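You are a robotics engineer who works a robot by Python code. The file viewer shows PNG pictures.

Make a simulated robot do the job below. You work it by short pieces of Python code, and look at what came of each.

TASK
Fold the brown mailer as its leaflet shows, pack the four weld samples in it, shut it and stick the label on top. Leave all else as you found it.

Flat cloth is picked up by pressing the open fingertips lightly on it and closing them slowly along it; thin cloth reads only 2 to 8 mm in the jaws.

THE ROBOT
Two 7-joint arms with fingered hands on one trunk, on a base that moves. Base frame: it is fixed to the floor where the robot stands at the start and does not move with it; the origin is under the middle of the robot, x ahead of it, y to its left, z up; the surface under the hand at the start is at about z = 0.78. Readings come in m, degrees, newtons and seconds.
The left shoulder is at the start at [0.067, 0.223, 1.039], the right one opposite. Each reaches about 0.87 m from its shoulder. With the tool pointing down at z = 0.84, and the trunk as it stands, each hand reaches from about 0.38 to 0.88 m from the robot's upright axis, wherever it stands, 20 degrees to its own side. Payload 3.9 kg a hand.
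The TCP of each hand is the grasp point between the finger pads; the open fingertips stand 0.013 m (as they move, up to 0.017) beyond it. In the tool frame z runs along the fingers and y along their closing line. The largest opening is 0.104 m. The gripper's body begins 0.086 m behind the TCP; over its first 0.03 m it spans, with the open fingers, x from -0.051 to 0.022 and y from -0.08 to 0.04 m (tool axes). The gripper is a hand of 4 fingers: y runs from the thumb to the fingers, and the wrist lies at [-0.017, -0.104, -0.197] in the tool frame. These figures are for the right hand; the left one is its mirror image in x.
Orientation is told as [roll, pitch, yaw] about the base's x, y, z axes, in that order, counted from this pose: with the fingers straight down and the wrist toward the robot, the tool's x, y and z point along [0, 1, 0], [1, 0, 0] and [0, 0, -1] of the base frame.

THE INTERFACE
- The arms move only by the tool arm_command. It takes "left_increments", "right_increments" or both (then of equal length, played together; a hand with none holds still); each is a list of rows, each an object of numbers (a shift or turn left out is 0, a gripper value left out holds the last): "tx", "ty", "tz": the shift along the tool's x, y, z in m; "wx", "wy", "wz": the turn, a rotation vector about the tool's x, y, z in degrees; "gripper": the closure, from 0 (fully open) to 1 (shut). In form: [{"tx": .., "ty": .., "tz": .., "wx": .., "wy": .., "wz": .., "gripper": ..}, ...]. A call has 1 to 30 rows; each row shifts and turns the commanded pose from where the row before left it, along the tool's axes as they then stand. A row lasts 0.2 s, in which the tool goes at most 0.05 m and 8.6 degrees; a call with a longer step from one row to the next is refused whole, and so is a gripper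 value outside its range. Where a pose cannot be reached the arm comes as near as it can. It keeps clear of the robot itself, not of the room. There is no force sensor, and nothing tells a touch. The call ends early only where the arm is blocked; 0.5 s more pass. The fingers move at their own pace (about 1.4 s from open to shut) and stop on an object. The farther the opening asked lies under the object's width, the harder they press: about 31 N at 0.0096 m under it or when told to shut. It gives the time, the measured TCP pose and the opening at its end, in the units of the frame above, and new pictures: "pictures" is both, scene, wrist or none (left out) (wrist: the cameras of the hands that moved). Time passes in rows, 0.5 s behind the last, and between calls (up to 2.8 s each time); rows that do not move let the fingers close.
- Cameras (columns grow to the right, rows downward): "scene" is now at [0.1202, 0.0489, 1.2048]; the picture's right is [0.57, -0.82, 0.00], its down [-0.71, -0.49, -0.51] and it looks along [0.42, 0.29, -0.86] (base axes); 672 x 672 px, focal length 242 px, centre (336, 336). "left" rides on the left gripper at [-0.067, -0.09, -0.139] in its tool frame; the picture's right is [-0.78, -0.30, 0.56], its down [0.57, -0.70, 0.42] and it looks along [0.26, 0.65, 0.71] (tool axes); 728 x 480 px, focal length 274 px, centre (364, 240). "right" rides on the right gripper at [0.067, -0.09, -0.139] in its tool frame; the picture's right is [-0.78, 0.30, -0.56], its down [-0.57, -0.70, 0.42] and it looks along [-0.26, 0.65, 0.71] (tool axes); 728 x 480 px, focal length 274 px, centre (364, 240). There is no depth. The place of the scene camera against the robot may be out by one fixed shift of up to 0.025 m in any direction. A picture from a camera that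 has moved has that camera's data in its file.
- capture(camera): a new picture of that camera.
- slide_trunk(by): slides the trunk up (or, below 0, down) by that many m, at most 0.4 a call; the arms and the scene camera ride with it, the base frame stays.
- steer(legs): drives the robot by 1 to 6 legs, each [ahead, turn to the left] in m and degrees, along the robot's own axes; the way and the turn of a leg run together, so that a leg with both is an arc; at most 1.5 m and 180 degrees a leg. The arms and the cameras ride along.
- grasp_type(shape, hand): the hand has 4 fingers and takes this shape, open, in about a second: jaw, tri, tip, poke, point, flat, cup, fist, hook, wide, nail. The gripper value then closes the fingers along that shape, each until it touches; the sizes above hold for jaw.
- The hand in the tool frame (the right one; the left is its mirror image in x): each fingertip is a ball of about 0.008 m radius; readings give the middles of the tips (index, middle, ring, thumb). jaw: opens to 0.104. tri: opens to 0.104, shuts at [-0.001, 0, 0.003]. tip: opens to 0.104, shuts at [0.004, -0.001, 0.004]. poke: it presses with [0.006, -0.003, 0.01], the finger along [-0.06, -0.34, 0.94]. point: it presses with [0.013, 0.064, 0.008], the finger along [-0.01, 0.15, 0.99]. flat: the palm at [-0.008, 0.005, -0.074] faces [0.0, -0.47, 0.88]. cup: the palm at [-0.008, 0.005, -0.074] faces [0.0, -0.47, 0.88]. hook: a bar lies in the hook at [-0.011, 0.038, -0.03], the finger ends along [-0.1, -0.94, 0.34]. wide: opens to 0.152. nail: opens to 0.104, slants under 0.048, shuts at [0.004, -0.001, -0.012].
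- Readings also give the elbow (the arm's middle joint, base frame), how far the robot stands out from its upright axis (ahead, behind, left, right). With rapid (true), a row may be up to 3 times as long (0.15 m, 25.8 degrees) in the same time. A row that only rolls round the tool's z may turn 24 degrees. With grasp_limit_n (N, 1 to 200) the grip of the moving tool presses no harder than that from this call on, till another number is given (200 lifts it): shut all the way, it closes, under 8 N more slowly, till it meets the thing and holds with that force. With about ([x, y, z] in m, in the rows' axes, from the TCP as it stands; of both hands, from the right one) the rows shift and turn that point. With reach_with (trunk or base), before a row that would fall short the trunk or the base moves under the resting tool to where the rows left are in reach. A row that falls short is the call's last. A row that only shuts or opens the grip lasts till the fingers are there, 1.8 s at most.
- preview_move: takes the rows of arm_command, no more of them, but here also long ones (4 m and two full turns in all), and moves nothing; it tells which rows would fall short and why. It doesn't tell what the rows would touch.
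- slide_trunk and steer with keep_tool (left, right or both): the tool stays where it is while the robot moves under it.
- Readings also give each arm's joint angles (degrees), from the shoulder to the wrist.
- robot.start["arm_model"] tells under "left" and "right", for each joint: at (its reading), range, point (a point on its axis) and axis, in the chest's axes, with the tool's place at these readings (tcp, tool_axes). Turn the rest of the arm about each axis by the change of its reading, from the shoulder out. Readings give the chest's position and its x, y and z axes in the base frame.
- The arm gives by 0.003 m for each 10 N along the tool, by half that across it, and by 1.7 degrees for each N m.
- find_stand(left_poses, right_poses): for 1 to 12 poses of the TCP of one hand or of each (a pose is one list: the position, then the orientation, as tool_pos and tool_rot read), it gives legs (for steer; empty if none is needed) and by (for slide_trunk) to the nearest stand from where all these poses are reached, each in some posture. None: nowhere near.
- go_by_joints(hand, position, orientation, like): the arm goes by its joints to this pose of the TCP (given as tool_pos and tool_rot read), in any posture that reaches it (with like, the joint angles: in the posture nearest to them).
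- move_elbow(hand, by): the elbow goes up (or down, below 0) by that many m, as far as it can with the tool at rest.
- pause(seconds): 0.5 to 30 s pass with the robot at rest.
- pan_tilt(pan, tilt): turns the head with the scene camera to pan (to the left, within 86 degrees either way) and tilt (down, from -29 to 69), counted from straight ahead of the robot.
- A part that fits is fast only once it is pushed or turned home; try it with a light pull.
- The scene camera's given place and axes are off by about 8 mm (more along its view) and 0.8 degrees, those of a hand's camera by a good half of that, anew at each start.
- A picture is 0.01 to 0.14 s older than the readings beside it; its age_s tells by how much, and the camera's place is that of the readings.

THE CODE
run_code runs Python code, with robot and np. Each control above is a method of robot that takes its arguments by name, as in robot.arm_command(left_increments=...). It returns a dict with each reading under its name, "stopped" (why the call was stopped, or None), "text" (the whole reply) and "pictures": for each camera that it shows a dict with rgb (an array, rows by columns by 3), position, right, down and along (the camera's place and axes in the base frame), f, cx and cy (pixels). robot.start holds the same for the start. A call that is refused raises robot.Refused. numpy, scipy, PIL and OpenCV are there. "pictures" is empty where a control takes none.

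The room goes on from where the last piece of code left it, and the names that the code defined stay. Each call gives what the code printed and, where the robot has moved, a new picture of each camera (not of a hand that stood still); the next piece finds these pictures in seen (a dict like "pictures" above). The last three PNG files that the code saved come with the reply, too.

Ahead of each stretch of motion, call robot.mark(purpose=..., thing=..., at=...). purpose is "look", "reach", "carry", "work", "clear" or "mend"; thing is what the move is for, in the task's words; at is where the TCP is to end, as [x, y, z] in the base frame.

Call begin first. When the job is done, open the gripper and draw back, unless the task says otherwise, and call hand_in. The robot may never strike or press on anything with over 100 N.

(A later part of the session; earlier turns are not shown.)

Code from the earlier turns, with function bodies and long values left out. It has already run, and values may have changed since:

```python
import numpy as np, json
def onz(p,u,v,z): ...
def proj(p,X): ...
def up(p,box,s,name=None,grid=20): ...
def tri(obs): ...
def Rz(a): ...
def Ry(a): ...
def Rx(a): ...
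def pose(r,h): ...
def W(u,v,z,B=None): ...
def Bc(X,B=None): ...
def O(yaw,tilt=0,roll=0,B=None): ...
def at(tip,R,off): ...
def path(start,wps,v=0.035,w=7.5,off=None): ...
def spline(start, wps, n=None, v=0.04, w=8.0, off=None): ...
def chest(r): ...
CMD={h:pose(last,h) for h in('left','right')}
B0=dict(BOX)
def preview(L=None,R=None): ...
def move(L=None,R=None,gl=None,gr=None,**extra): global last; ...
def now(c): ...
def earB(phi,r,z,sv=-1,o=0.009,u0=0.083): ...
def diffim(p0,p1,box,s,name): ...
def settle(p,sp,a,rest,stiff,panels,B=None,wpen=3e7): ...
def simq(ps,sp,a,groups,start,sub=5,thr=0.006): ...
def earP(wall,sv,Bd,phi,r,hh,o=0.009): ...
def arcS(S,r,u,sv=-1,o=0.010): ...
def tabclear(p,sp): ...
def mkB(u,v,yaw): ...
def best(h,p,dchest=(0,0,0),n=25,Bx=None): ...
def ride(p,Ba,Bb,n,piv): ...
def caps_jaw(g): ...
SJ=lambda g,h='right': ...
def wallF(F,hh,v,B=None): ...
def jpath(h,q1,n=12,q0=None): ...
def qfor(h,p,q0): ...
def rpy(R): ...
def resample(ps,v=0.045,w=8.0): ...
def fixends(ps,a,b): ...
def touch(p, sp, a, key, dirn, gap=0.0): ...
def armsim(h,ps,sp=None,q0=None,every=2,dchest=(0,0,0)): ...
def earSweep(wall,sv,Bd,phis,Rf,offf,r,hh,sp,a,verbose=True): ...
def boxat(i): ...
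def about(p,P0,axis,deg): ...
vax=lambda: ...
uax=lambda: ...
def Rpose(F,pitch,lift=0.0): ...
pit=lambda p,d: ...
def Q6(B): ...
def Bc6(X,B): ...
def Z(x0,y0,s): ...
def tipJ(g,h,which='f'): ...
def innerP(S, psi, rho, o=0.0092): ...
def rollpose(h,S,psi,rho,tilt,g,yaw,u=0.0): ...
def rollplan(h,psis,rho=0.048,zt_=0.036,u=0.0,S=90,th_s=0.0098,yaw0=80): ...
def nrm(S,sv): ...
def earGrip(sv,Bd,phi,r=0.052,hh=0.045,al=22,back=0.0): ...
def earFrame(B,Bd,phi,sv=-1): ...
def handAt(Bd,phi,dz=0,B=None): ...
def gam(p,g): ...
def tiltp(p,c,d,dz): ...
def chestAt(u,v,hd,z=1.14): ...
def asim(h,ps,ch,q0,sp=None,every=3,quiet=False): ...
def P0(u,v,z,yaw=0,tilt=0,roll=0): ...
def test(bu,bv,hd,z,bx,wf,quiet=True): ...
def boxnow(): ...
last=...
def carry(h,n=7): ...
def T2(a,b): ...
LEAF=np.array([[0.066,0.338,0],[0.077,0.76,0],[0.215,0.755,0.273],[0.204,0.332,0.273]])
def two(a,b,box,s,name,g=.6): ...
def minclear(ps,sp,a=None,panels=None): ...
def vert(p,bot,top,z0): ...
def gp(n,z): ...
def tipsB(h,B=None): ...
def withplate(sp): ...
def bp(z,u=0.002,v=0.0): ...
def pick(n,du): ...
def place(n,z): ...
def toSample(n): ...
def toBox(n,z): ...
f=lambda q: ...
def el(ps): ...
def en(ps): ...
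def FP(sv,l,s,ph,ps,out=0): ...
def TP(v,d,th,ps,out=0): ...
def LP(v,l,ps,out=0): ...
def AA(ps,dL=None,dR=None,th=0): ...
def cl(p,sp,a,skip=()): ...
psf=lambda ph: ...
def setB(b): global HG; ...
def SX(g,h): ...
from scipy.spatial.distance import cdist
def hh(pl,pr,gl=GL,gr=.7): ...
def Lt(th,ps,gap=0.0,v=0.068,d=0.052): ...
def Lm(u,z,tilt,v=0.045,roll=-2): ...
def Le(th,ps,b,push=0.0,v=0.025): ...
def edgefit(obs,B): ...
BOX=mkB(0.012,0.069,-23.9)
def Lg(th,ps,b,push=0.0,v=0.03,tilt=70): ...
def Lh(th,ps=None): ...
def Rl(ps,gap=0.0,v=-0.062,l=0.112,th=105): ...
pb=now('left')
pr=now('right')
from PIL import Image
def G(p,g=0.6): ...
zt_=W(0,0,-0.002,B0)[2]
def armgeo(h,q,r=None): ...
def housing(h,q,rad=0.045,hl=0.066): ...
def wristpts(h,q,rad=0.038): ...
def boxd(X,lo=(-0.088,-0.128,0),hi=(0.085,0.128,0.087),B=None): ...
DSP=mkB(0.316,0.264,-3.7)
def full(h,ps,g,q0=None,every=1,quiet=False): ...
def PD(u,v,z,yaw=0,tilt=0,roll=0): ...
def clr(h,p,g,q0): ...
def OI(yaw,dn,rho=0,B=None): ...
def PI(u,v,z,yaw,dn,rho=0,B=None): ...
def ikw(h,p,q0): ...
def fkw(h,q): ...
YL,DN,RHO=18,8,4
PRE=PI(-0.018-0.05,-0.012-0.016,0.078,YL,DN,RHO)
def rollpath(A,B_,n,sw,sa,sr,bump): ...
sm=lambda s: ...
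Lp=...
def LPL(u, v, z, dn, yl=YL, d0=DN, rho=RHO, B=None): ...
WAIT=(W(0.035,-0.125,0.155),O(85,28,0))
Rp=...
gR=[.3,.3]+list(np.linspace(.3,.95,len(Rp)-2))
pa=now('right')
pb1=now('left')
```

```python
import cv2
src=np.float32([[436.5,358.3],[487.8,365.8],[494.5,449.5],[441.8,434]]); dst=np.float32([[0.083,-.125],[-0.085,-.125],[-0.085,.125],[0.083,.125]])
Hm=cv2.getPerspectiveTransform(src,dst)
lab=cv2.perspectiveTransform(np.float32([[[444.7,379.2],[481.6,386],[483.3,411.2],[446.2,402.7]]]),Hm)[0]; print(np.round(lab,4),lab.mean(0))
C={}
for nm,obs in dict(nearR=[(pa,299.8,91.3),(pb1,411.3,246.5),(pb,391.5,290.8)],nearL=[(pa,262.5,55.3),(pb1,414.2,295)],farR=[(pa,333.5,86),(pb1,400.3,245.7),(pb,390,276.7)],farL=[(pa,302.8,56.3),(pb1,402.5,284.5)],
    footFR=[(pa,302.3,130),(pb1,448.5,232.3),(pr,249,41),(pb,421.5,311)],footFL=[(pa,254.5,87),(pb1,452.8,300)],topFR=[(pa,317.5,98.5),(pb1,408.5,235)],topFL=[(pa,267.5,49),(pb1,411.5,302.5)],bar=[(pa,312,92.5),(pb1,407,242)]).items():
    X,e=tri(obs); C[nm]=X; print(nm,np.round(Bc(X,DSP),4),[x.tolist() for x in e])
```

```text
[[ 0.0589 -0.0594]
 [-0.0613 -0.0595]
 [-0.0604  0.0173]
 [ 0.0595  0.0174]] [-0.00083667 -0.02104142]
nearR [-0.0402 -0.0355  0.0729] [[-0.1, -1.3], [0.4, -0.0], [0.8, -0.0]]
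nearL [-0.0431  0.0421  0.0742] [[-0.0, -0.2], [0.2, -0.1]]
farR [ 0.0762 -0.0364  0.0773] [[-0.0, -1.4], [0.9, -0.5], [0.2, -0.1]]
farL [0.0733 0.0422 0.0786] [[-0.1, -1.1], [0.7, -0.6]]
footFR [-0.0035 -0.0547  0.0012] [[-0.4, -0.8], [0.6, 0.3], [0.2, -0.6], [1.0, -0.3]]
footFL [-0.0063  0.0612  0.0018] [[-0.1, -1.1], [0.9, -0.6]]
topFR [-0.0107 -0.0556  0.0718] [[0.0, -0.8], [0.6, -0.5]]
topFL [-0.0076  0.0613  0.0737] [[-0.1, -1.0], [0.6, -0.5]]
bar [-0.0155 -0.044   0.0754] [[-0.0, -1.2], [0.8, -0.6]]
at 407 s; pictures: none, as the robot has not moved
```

```python
robot.mark(purpose='reach',thing='label',at=PRE[0].tolist())
r=move(Lp[8:],Rp[8:],0.7,gR[8:])
pa2=now('right'); pb2=now('left'); pS2=now('scene')
Image.fromarray(G(pb2,.75)['rgb']).resize((1456,960),Image.LANCZOS).save('l.png')
print(np.round(Bc(pose(r,'left')[0]+np.array(r['left_fingertips'])@pose(r,'left')[1].T,DSP),4))
```

```text
t 411.4 stopped None
  >> left joints allow a turn about the tool's z of: [30.0, -170.0]
  >> right joints allow a turn about the tool's z of: [60.0, -30.0]
left err mm [-1.5  0.8  0.3] deg 0.3 w 0.0281 q [ 73.  26. -95.  63.  42. -75. -71.]
   tips(box mm) [[137, 261, 56], [150, 245, 54], [159, 226, 52], [149, 255, 101]] tool [[-9.1, 23.1, 4.0], [11.6, 23.1, 4.3], [32.9, 23.8, -0.2], [-0.1, -23.6, 2.6]]
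right err mm [-0.3  0.5 -1.2] deg 0.2 w 0.0067 q [ 54.  51. -39.  60. 131. -78. -80.]
   tips(box mm) [[28, -113, 154], [47, -114, 155], [65, -118, 159], [34, -133, 146]] tool [[8.0, 9.5, 4.4], [-11.5, 10.3, 4.2], [-29.7, 10.6, 0.0], [0.1, -11.1, 2.9]]
[[-0.0717 -0.0162  0.0556]
 [-0.0652 -0.0358  0.054 ]
 [-0.0632 -0.0575  0.0524]
 [-0.0631 -0.0265  0.1013]]
at 411 s; pictures: scene, right, left, l.png
```

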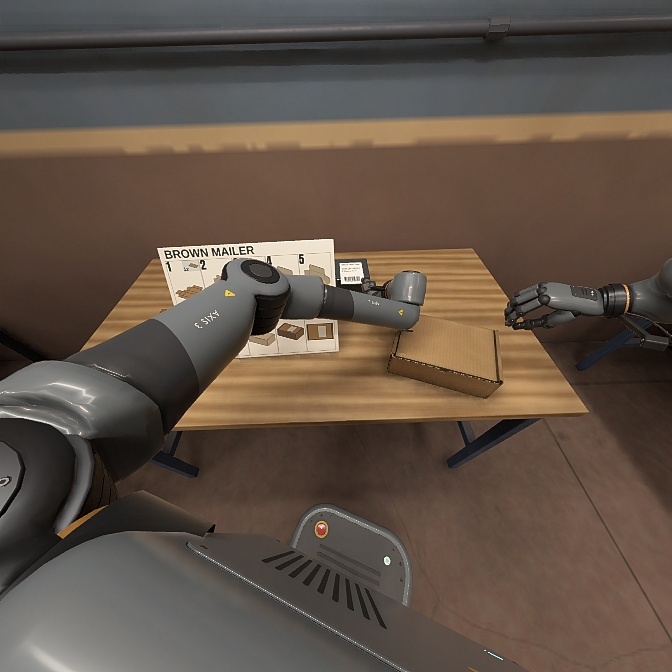

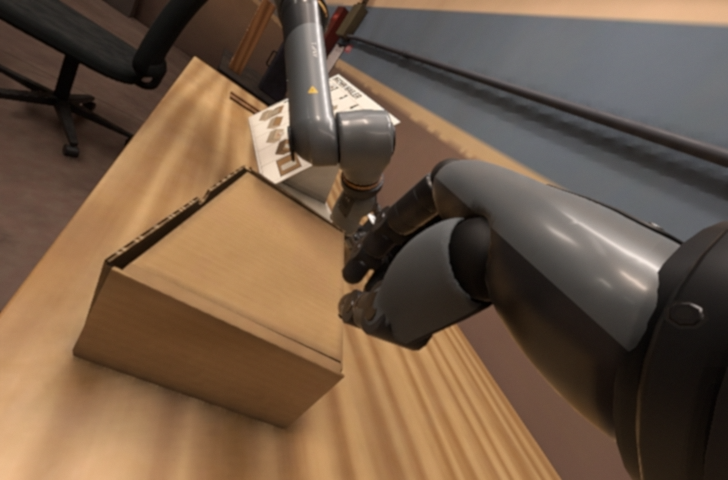

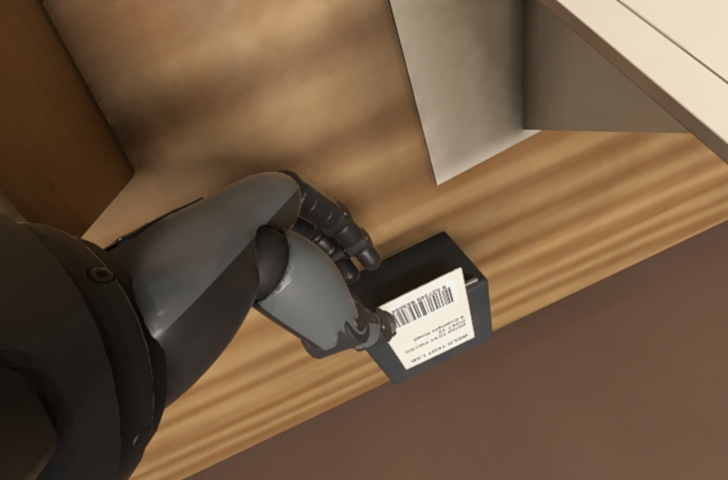

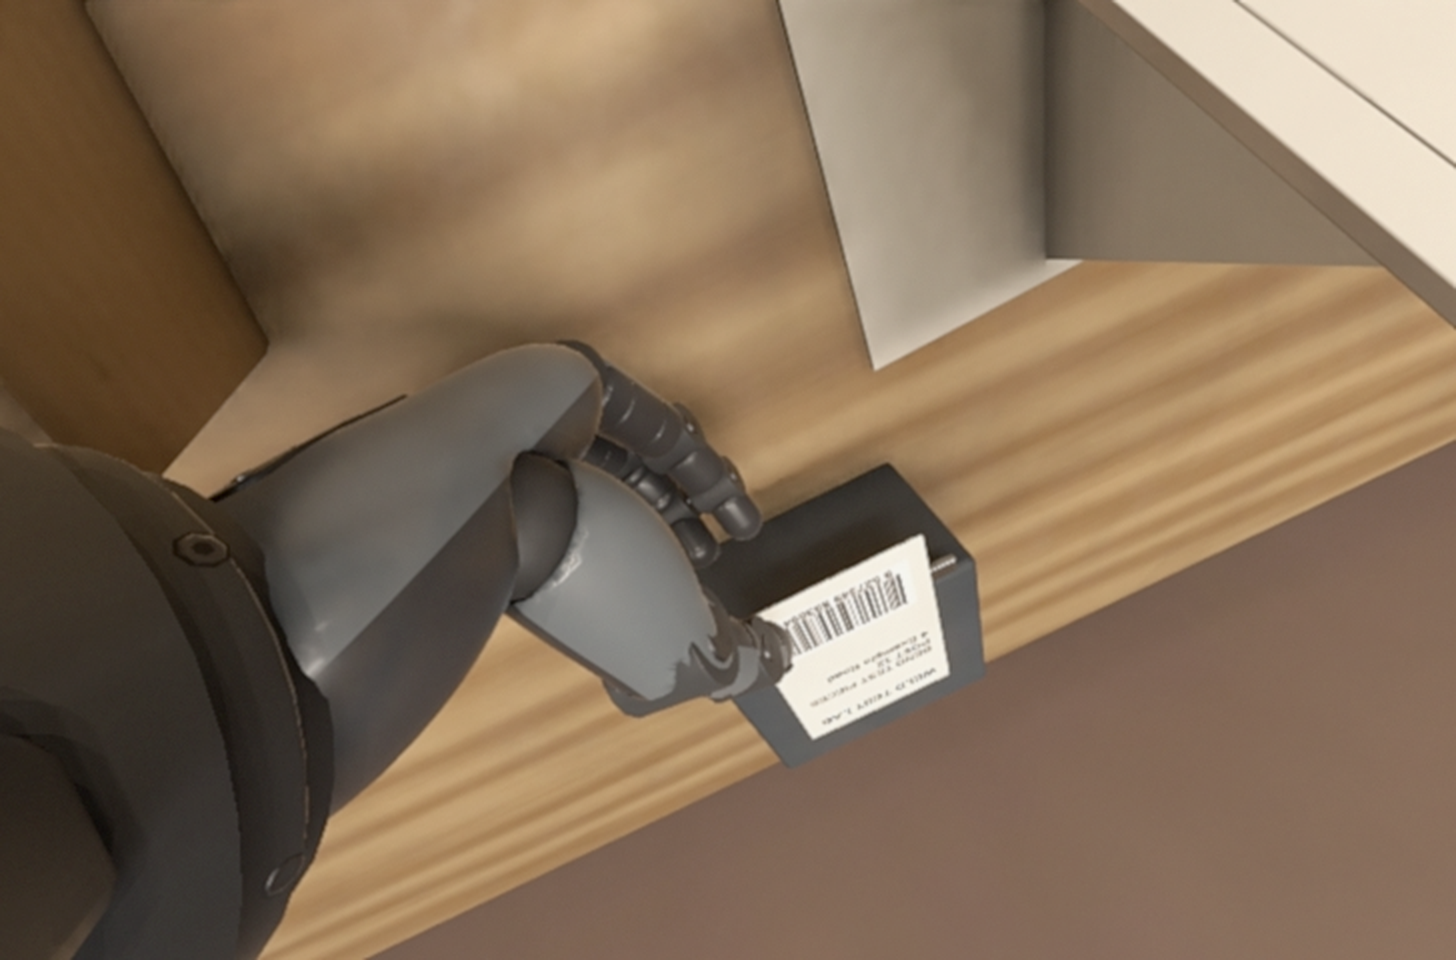

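```python
up(G(pb2,.7),(360,222,505,392),7,'a.png',5)
for nm,obs in dict(nearL=[(pa,262.5,55.3),(pb1,414.2,295),(pb2,461.3,266.8)],farR=[(pa,333.5,86),(pb1,400.3,245.7),(pb2,406,369.5)],farL=[(pa,302.8,56.3),(pb1,402.5,284.5),(pb2,474,337)],
   footFL=[(pa,254.5,87),(pb1,452.8,300),(pb2,444.3,231)],topFL=[(pa,267.5,49),(pb1,411.5,302.5),(pb2,487,280)]).items():
    X,e=tri(obs); C[nm]=X; print(nm,np.round(Bc(X,DSP),4),[x.tolist() for x in e])
for z in(0.069,0.071,0.073,0.075):
    zz=W(0,0,z,B0)[2]; print(z,[np.round(Bc(onz(pb2,u,v,zz),DSP)[:2],4).tolist() for u,v in[(461.3,266.8),(379,306),(406,369.5),(474,337),(477,279.5),(487,280)]])
print(np.round(Bc(onz(pb2,444.3,231,zt_),DSP),4))
```

```text
nearL [-0.0411  0.0425  0.074 ] [[0.5, -0.3], [0.1, -0.1], [0.1, -1.3]]
farR [ 0.0753 -0.0363  0.0766] [[-0.5, -1.1], [1.2, -0.4], [-0.3, 2.1]]
farL [0.0691 0.0406 0.0788] [[-0.6, -0.8], [0.8, -1.0], [1.2, 1.0]]
footFL [-0.0061  0.0616  0.0017] [[-0.2, -1.2], [0.9, -0.5], [-0.4, 0.3]]
topFL [-0.0077  0.0614  0.0737] [[-0.2, -1.0], [0.6, -0.4], [-0.2, 0.2]]
0.069 [[-0.0327, 0.0444], [-0.0334, -0.0261], [0.0893, -0.0365], [0.0891, 0.0437], [-0.0074, 0.0556], [-0.0001, 0.0643]]
0.071 [[-0.0355, 0.0435], [-0.0362, -0.0258], [0.0845, -0.0361], [0.0844, 0.0429], [-0.0106, 0.0545], [-0.0034, 0.0631]]
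0.073 [[-0.0383, 0.0427], [-0.039, -0.0256], [0.0798, -0.0356], [0.0797, 0.0421], [-0.0137, 0.0535], [-0.0067, 0.062]]
0.075 [[-0.0411, 0.0418], [-0.0418, -0.0253], [0.0751, -0.0352], [0.075, 0.0413], [-0.0169, 0.0525], [-0.01, 0.0608]]
[-0.0024  0.0634 -0.002 ]
at 411 s; pictures: a.png
```

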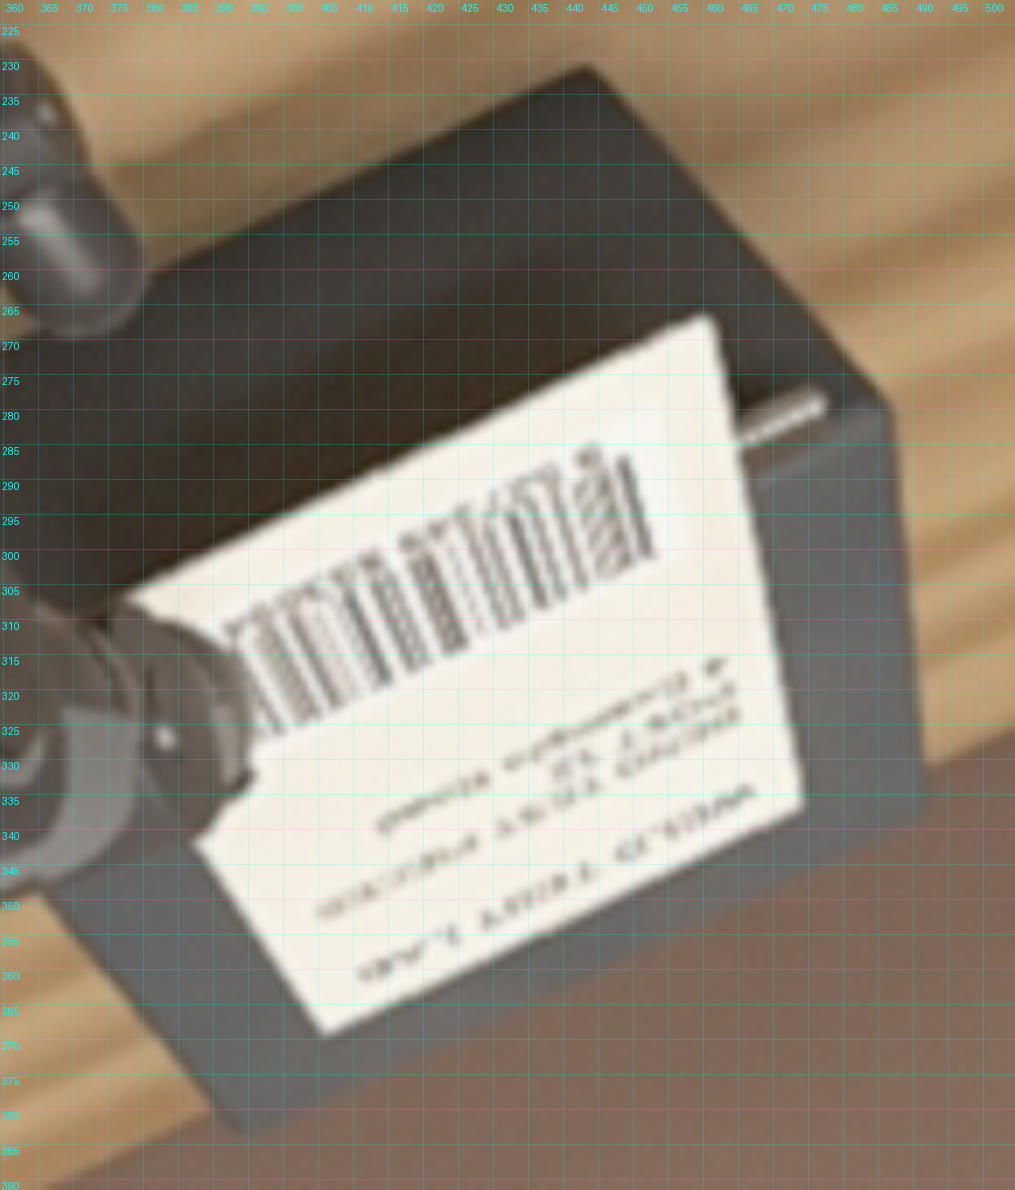

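```python
cp,cR=chest(last)
for v,yl,dn,rho in[(-0.003,18,8,4),(-0.003,18,6,2),(-0.006,18,6,2),(-0.008,16,6,2),(-0.008,18,5,0)]:
    p=PI(-0.029,v,0.073,yl,dn,rho); ps=path(CMD['left'],[p],v=0.012); q=full('left',ps[:-1],.7,quiet=True); print(v,yl,dn,rho,end=' '); full('left',ps[-1:],.7,q)
    tp=np.array([[-.007,.008,.004],[.011,.008,.004],[.03,.008,0],[0,-.009,.003]]); print('     ',np.round(Bc(p[0]+tp@p[1].T,DSP)*1000,1).tolist())
# leaflet's right edge as the left camera sees it now, against the model
for z in(0.1,0.15,0.2,0.25):
    X=W(*(LEAF[0]+(LEAF[3]-LEAF[0])*z/0.273),B0) if abs(LEAF[3][1]-LEAF[0][1])<0.05 else W(*(LEAF[0]+(LEAF[1]-LEAF[0])*z/0.273),B0)
    print(z,np.round(proj(pb2,X)))
print(LEAF)
```

```text
-0.003 18 8 4 0 q[72, 25, -96, 54, 43, -68, -76] e0.000 mg47 arm: box 36 leaf 98 tab 121 | hand: box 60 flange leaf 24 cam disp 15 tab 25
      [[-28.6, 5.1, 65.0], [-23.2, -12.1, 63.8], [-21.3, -31.4, 63.0], [-24.8, -2.3, 81.5]]
-0.003 18 6 2 0 q[72, 26, -96, 56, 40, -67, -72] e0.000 mg48 arm: box 31 leaf 95 tab 114 | hand: box 57 flange leaf 23 cam disp 14 tab 25
      [[-28.2, 4.9, 64.9], [-22.7, -12.2, 64.2], [-20.7, -31.5, 64.0], [-25.2, -2.1, 81.6]]
-0.006 18 6 2 0 q[72, 25, -96, 55, 40, -67, -72] e0.000 mg48 arm: box 30 leaf 97 tab 114 | hand: box 55 flange leaf 26 cam disp 14 tab 25
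      [[-28.2, 1.9, 64.9], [-22.7, -15.2, 64.2], [-20.7, -34.5, 64.0], [-25.2, -5.1, 81.6]]
-0.008 16 6 2 0 q[72, 26, -96, 57, 39, -66, -73] e0.000 mg49 arm: box 32 leaf 95 tab 114 | hand: box 56 flange leaf 22 cam disp 15 tab 25
      [[-28.0, -0.1, 64.9], [-23.1, -17.4, 64.2], [-21.7, -36.8, 64.0], [-25.1, -7.2, 81.6]]
-0.008 18 5 0 0 q[71, 25, -96, 56, 38, -67, -70] e0.000 mg48 arm: box 28 leaf 96 tab 111 | hand: box 53 flange leaf 25 cam disp 13 tab 26
      [[-28.0, -0.3, 64.7], [-22.5, -17.4, 64.7], [-20.4, -36.7, 65.0], [-25.4, -6.8, 81.7]]
0.1 [498. -57.]
0.15 [664.  60.]
0.2 [1046.  326.]
0.25 [2804. 1553.]
[[0.066 0.338 0.   ]
 [0.077 0.76  0.   ]
 [0.215 0.755 0.273]
 [0.204 0.332 0.273]]
at 411 s; pictures: none, as the robot has not moved
```

```python
YL,DN,RHO=18,6,2
PG=PI(-0.0285,-0.006,0.0735,YL,DN,RHO)
ps=path(CMD['left'],[PG],v=0.011)
robot.mark(purpose='reach',thing='label',at=PG[0].tolist())
r=move(ps+[PG]*5,None,[0.7]*(len(ps)-1)+[0.74,0.8,0.87,0.94,1,1],grasp_limit_n=8)
pb3=now('left')
up(G(pb3,.7),(300,200,560,440),5,'l.png',20)
print(np.round(Bc(pose(r,'left')[0]+np.array(r['left_fingertips'])@pose(r,'left')[1].T,DSP),4))
```

```text
t 415.8 stopped None
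  >> left joints allow a turn about the tool's z of: [20.0, -150.0]
left err mm [-2.2 -0.5  0.9] deg 0.4 w 0.0004 q [ 72.  25. -96.  55.  40. -68. -73.]
   tips(box mm) [[170, 292, 69], [181, 278, 68], [190, 262, 70], [173, 287, 81]] tool [[-6.2, 5.6, 3.3], [11.3, 5.4, 2.9], [29.6, 3.4, 0.3], [-0.8, -6.9, 1.3]]
right err mm [-0.4  0.5 -1.1] deg 0.2 w 0.006 q [ 54.  51. -39.  60. 131. -78. -80.]
   tips(box mm) [[27, -113, 156], [47, -114, 155], [65, -118, 159], [34, -133, 146]] tool [[8.1, 10.7, 3.6], [-11.5, 10.3, 4.2], [-29.7, 10.6, 0.0], [0.1, -11.1, 2.9]]
[[-0.0301  0.0013  0.0688]
 [-0.0252 -0.0155  0.0683]
 [-0.0219 -0.0338  0.0698]
 [-0.029  -0.0046  0.0812]]
at 416 s; pictures: scene, left, l.png
```

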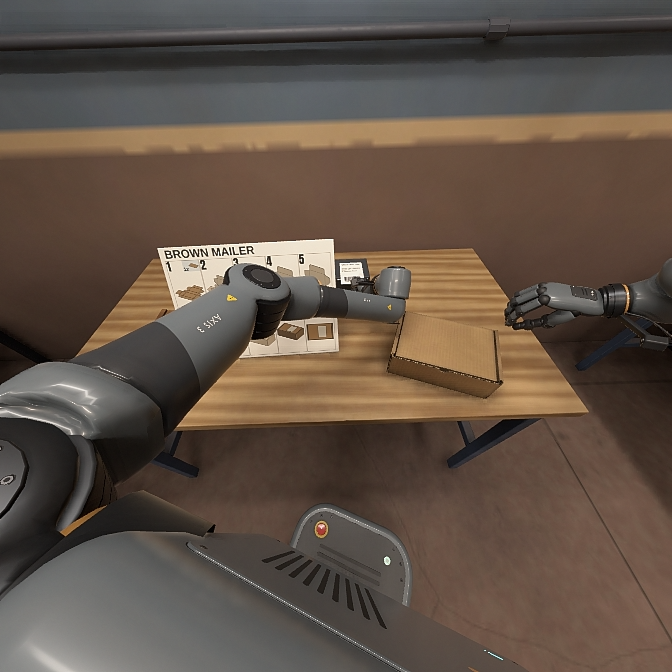

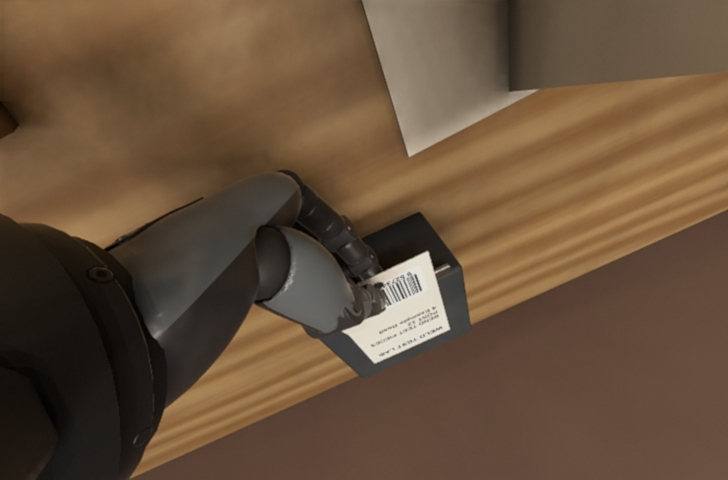

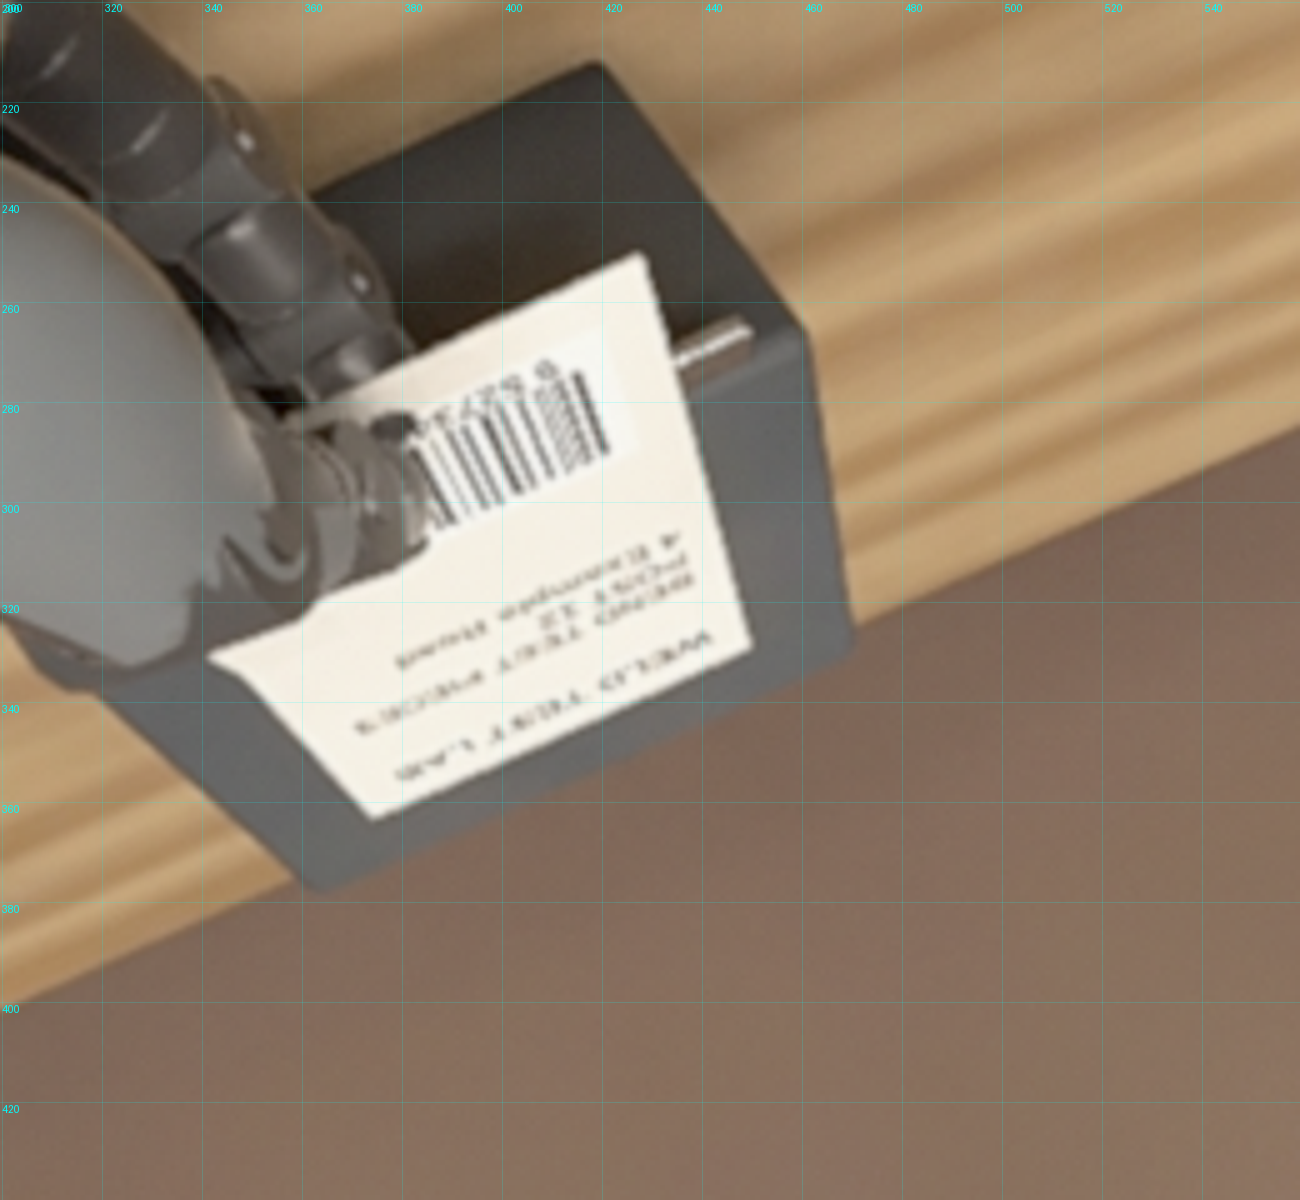

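```python
P1=PI(-0.0285-0.03,-0.006,0.0735+0.007,YL,DN,RHO)
ps=path(CMD['left'],[P1],v=0.006)
full('left',ps,1.0,every=4)
robot.mark(purpose='carry',thing='label',at=P1[0].tolist())
r=move(ps,None,1.0)
pb4=now('left')
up(G(pb4,.7),(300,200,560,440),5,'l.png',20)
```

```text
0 q[72, 26, -96, 57, 40, -68, -72] e0.000 mg47 arm: box 32 leaf 99 tab 116 | hand: box 56 flange leaf 27 cam disp 17 tab 34
4 q[72, 29, -95, 65, 38, -72, -69] e0.000 mg43 arm: box 36 leaf 109 tab 121 | hand: box 55 flange leaf 38 cam disp 37 tab 38
5 q[72, 30, -95, 66, 38, -73, -68] e0.000 mg42 arm: box 37 leaf 112 tab 123 | hand: box 55 flange leaf 42 cam disp 42 tab 40
t 417.4 stopped None
  >> left joints allow a turn about the tool's z of: [40.0, -170.0]
left err mm [-2.6  0.4  0.4] deg 0.3 w 0.0003 q [ 72.  30. -96.  67.  38. -73. -68.]
   tips(box mm) [[142, 283, 75], [152, 270, 73], [162, 252, 76], [146, 278, 86]] tool [[-6.2, 5.6, 3.3], [10.5, 7.0, 3.7], [30.5, 3.2, 0.5], [0.0, -5.7, 2.5]]
right err mm [-0.7  0.4 -1. ] deg 0.2 w 0.006 q [ 54.  51. -39.  60. 131. -78. -81.]
   tips(box mm) [[27, -113, 156], [47, -115, 155], [65, -118, 159], [33, -133, 146]] tool [[8.1, 10.7, 3.6], [-11.5, 10.3, 4.2], [-29.7, 10.6, 0.0], [0.1, -11.1, 2.9]]
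at 417 s; pictures: scene, left, l.png
```

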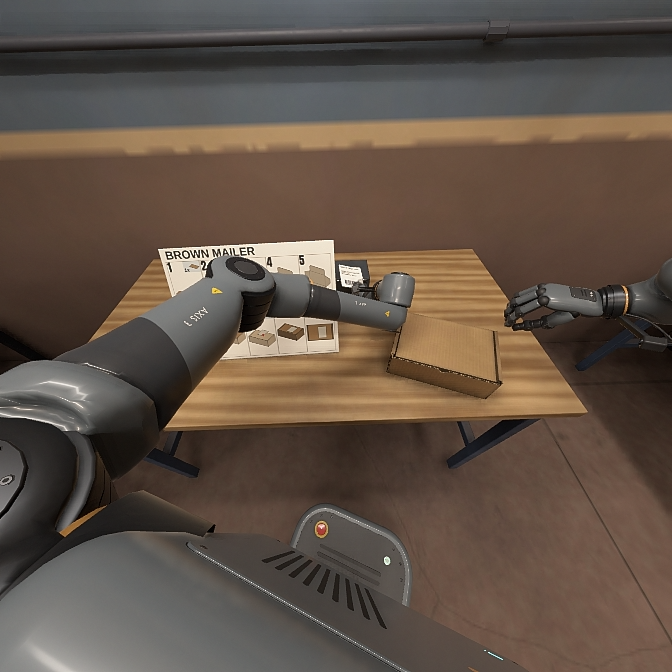

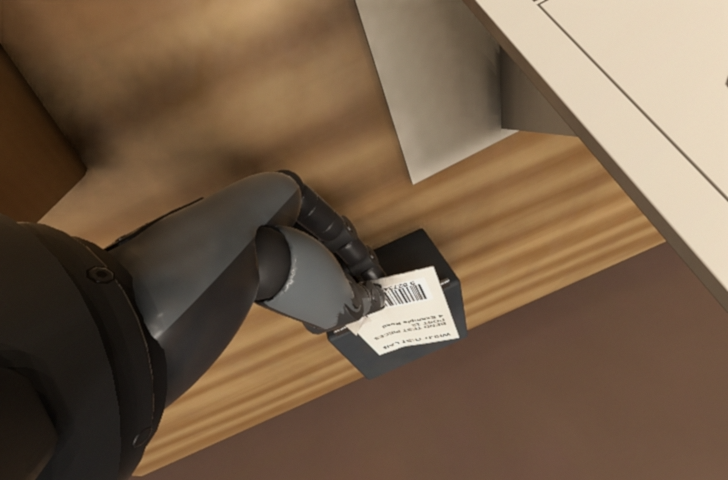

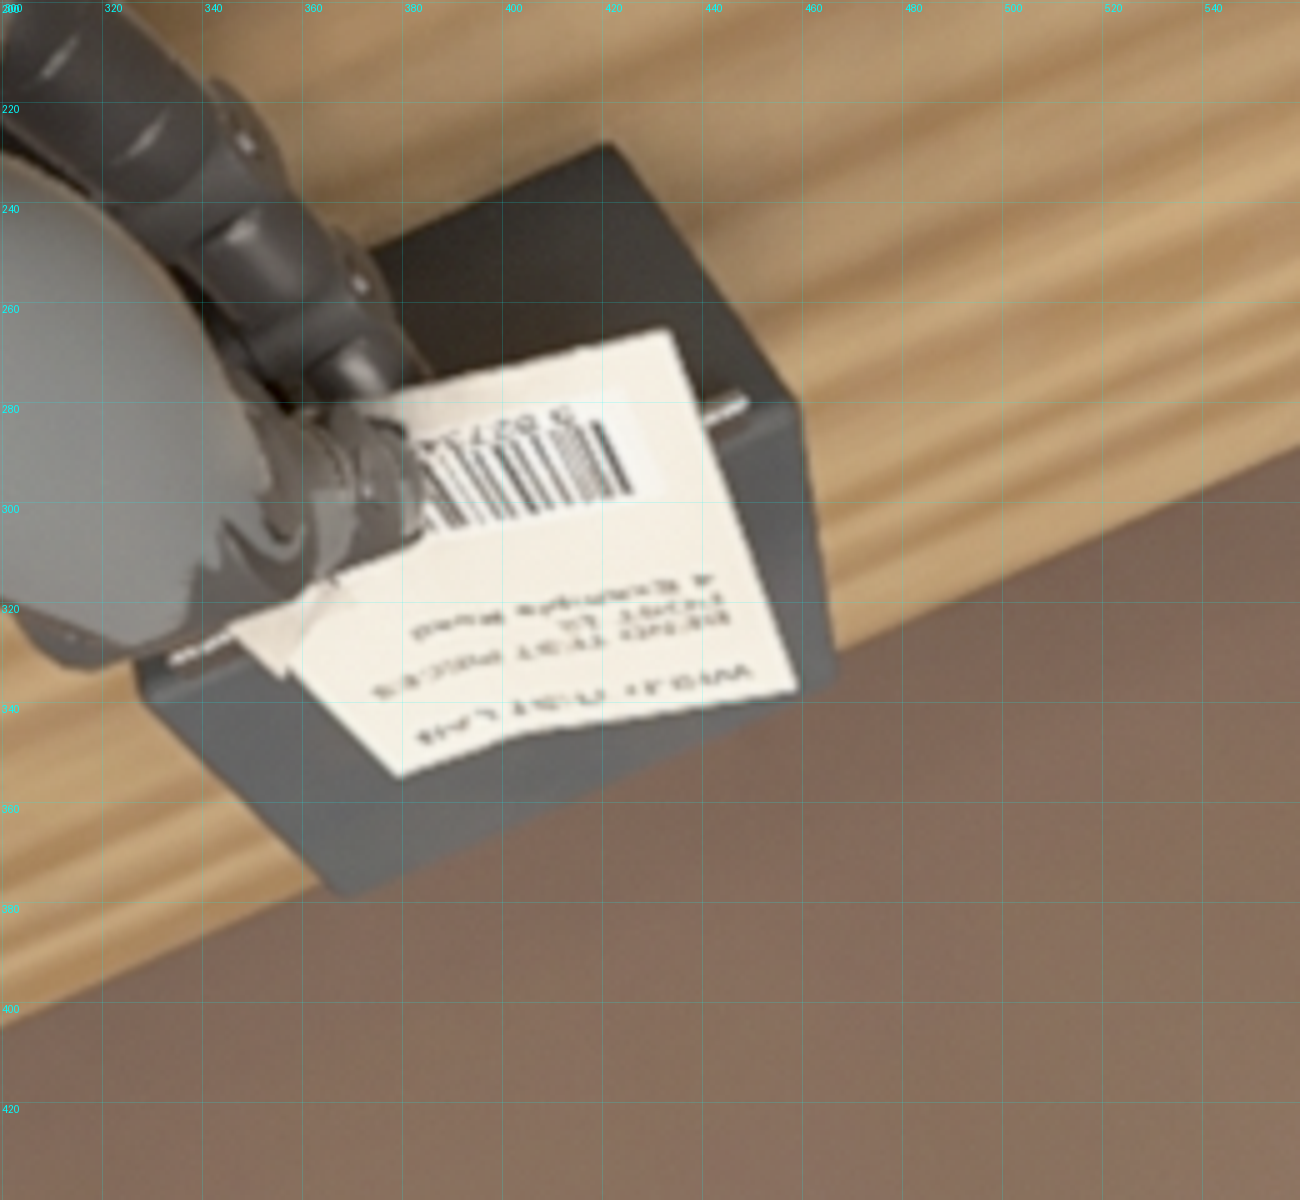

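```python
pS4=now('scene'); pa4=now('right')
up(G(pS4),(325,250,385,305),16,'a.png',5)
print('foot',np.round(Bc(onz(pb3,419,211.3,zt_),DSP),4),np.round(Bc(onz(pb4,421.3,227.5,zt_),DSP),4))
for z in(0.07,0.075,0.08,0.085,0.09,0.1):
    zz=W(0,0,z,B0)[2]; X=np.array([Bc(onz(pb4,u,v,zz),DSP)[:2] for u,v in[(433,265),(459.5,337.5),(405,346),(379,355.3)]]); print(z,np.round(X,4).tolist(),np.round(np.linalg.norm(X[0]-X[1]),4),np.round(np.linalg.norm(X[3]-X[1]),4))
```

```text
foot [-0.0044  0.0608 -0.002 ] [-0.009   0.0625 -0.002 ]
0.07 [[-0.0425, 0.0457], [0.0948, 0.0527], [0.0595, -0.0026], [0.0546, -0.0294]] 0.1375 0.0914
0.075 [[-0.0493, 0.0444], [0.0823, 0.0511], [0.0484, -0.0018], [0.0437, -0.0275]] 0.1318 0.0876
0.08 [[-0.0562, 0.0432], [0.0697, 0.0496], [0.0374, -0.0011], [0.0329, -0.0257]] 0.1261 0.0838
0.085 [[-0.063, 0.0419], [0.0572, 0.048], [0.0263, -0.0004], [0.022, -0.0238]] 0.1204 0.08
0.09 [[-0.0699, 0.0407], [0.0447, 0.0465], [0.0152, 0.0004], [0.0111, -0.022]] 0.1147 0.0762
0.1 [[-0.0836, 0.0381], [0.0196, 0.0434], [-0.0069, 0.0019], [-0.0106, -0.0183]] 0.1033 0.0687
at 417 s; pictures: a.png
```

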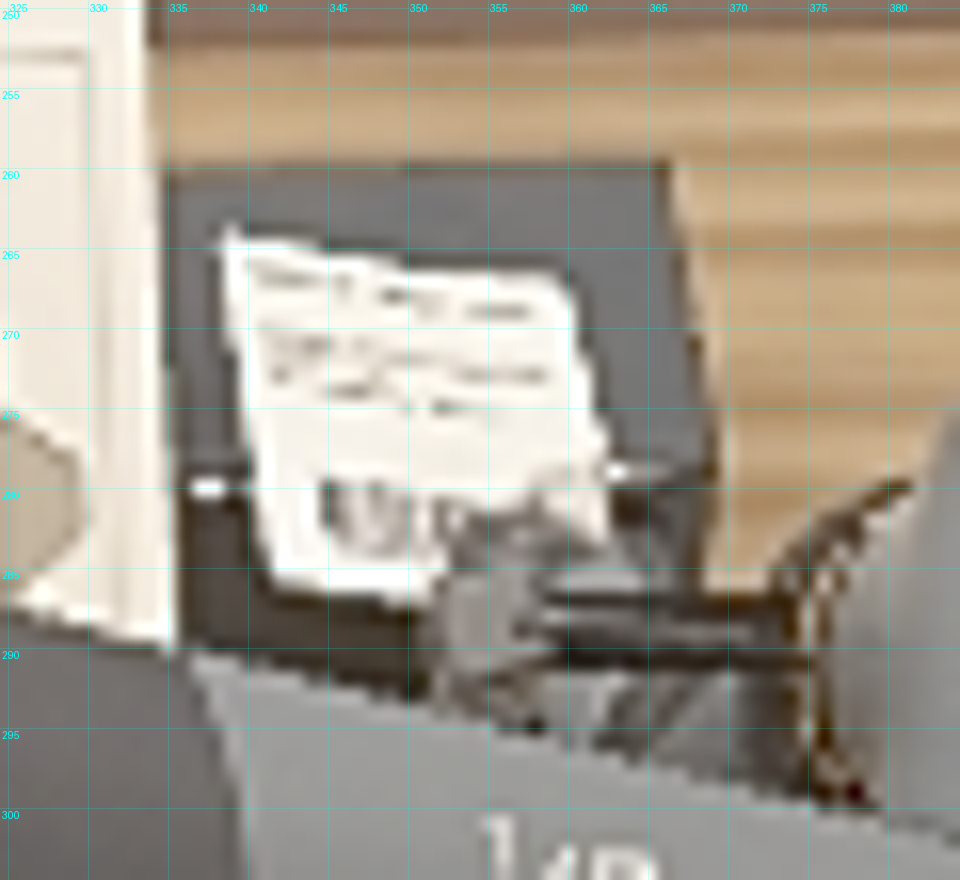

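```python
cp,cR=chest(last)
def LPL(u,v,z,dn,yaw=0,roll=0,B=None):
    B=B or BOX; return (W(u,v,z,B),Rz(B['yaw']+yaw)@Ry(dn)@Rx(roll)@Rz(-B['yaw'])@OI(YL,DN,RHO,B))
HOV=LPL(-0.046,-0.029,0.152,14,0,-4)
Lc=spline(CMD['left'],[LPL(-0.085,-0.022,0.115,2,-2,0,DSP),LPL(0.05,0.15,0.16,7,9,-2),LPL(-0.025,0.03,0.165,12,2,-4),HOV],v=0.022,w=4)
print(len(Lc)); q=full('left',Lc,1.0,every=2)
def armarm(pl,ql,prr,qr,gl=1,gr=.95):
    ql,e1=ikw('left',pl,ql); qr,e2=ikw('right',prr,qr)
    Hl=np.vstack(wristpts('left',ql)[:2]); Hr=np.vstack(wristpts('right',qr)[:2]); a=SX(gl,'left'); b=SX(gr,'right'); Xl=pl[0]+a[0]@pl[1].T; Xr=prr[0]+b[0]@prr[1].T
    return hh(pl,prr,gl,gr),int(cdist(Hl,Hr).min()*1000),int((cdist(Hl,Xr)-b[1]).min()*1000),int((cdist(Hr,Xl)-a[1]).min()*1000),round(e1,3),round(e2,3)
print(armarm(HOV,q,CMD['right'],last['right_joint angles']))
preview(Lc)
```

```text
18
0 q[73, 32, -95, 71, 39, -75, -68] e0.000 mg40 arm: box 56 leaf 127 tab 143 | hand: box 54 palm leaf 57 cam disp 57 tab 57
2 q[75, 35, -93, 80, 41, -80, -69] e0.000 mg35 arm: box 89 leaf 157 tab 176 | hand: box 39 palm leaf 86 palm disp 95 tab 84
4 q[77, 36, -91, 88, 43, -83, -69] e0.000 mg32 arm: box 114 leaf 180 tab 201 | hand: box 35 ring1 leaf 99 idx1 disp 134 tab 104
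6 q[78, 36, -90, 93, 44, -86, -68] e0.000 mg29 arm: box 135 leaf 197 tab 220 | hand: box 31 ring2 leaf 117 idx2 disp 173 tab 117
8 q[79, 34, -89, 97, 46, -89, -67] e0.000 mg26 arm: box 154 leaf 212 tab 232 | hand: box 37 ring2 leaf 143 idx disp 211 tab 124
10 q[79, 30, -88, 98, 47, -91, -66] e0.000 mg24 arm: box 172 leaf 224 tab 240 | hand: box 40 ring2 leaf 174 idx disp 249 tab 127
12 q[80, 26, -87, 99, 49, -93, -65] e0.000 mg22 arm: box 190 leaf 238 tab 247 | hand: box 42 ring2 leaf 209 idx disp 288 tab 129
14 q[81, 21, -86, 97, 51, -94, -64] e0.000 mg21 arm: box 206 leaf 253 tab 254 | hand: box 44 ring2 leaf 247 idx disp 326 tab 131
16 q[82, 14, -85, 92, 52, -94, -64] e0.000 mg21 arm: box 210 leaf 272 tab 251 | hand: box 37 ring2 leaf 285 idx disp 362 tab 124
17 q[83, 10, -86, 88, 53, -94, -65] e0.000 mg21 arm: box 209 leaf 283 tab 247 | hand: box 32 ring2 leaf 304 idx disp 378 tab 119
((72, 'ring', 'idx'), 132, 161, 130, np.float64(0.0), np.float64(0.0))
rows 18 every row is in reach
left fingertips at the last pose, as now bent (base frame): [[0.283, 0.25, 0.926], [0.286, 0.232, 0.924], [0.288, 0.213, 0.928], [0.288, 0.243, 0.937]]
at 417 s; pictures: scene
```

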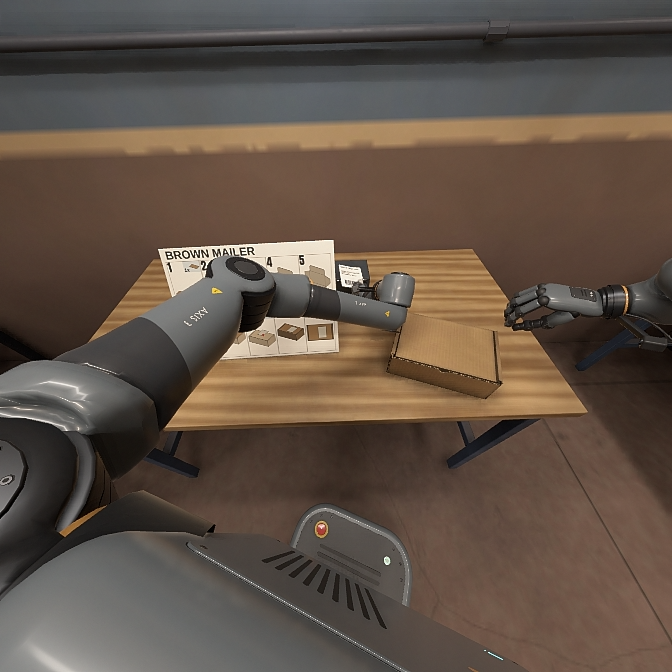

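```python
robot.mark(purpose='carry',thing='label',at=HOV[0].tolist())
r=move(Lc[:7],None,1.0)
pb5=now('left'); pa5=now('right'); pS5b=now('scene')
up(G(pb5,.7),(300,200,560,440),4,'l.png',20)
up(G(pa5,.7),(240,120,440,300),5,'r.png',20)
```

```text
t 419.3 stopped None
  >> left joints allow a turn about the tool's z of: [140.0, -250.0]
left err mm [-2.9  2.2 -2.7] deg 0.3 w 0.0003 q [ 78.  36. -90.  94.  45. -87. -68.]
   tips(box mm) [[64, 185, 146], [72, 170, 146], [80, 151, 148], [69, 179, 158]] tool [[-7.0, 6.2, 4.1], [10.6, 6.0, 3.3], [30.5, 3.2, 0.5], [0.0, -5.7, 2.5]]
right err mm [ 0.8  0.6 -1.6] deg 0.3 w 0.006 q [ 54.  51. -39.  60. 131. -78. -80.]
   tips(box mm) [[29, -113, 155], [48, -114, 154], [66, -118, 158], [35, -133, 146]] tool [[8.1, 10.7, 3.6], [-11.5, 10.3, 4.2], [-29.7, 10.6, 0.0], [0.1, -11.1, 2.9]]
at 419 s; pictures: scene, left, l.png, r.png
```

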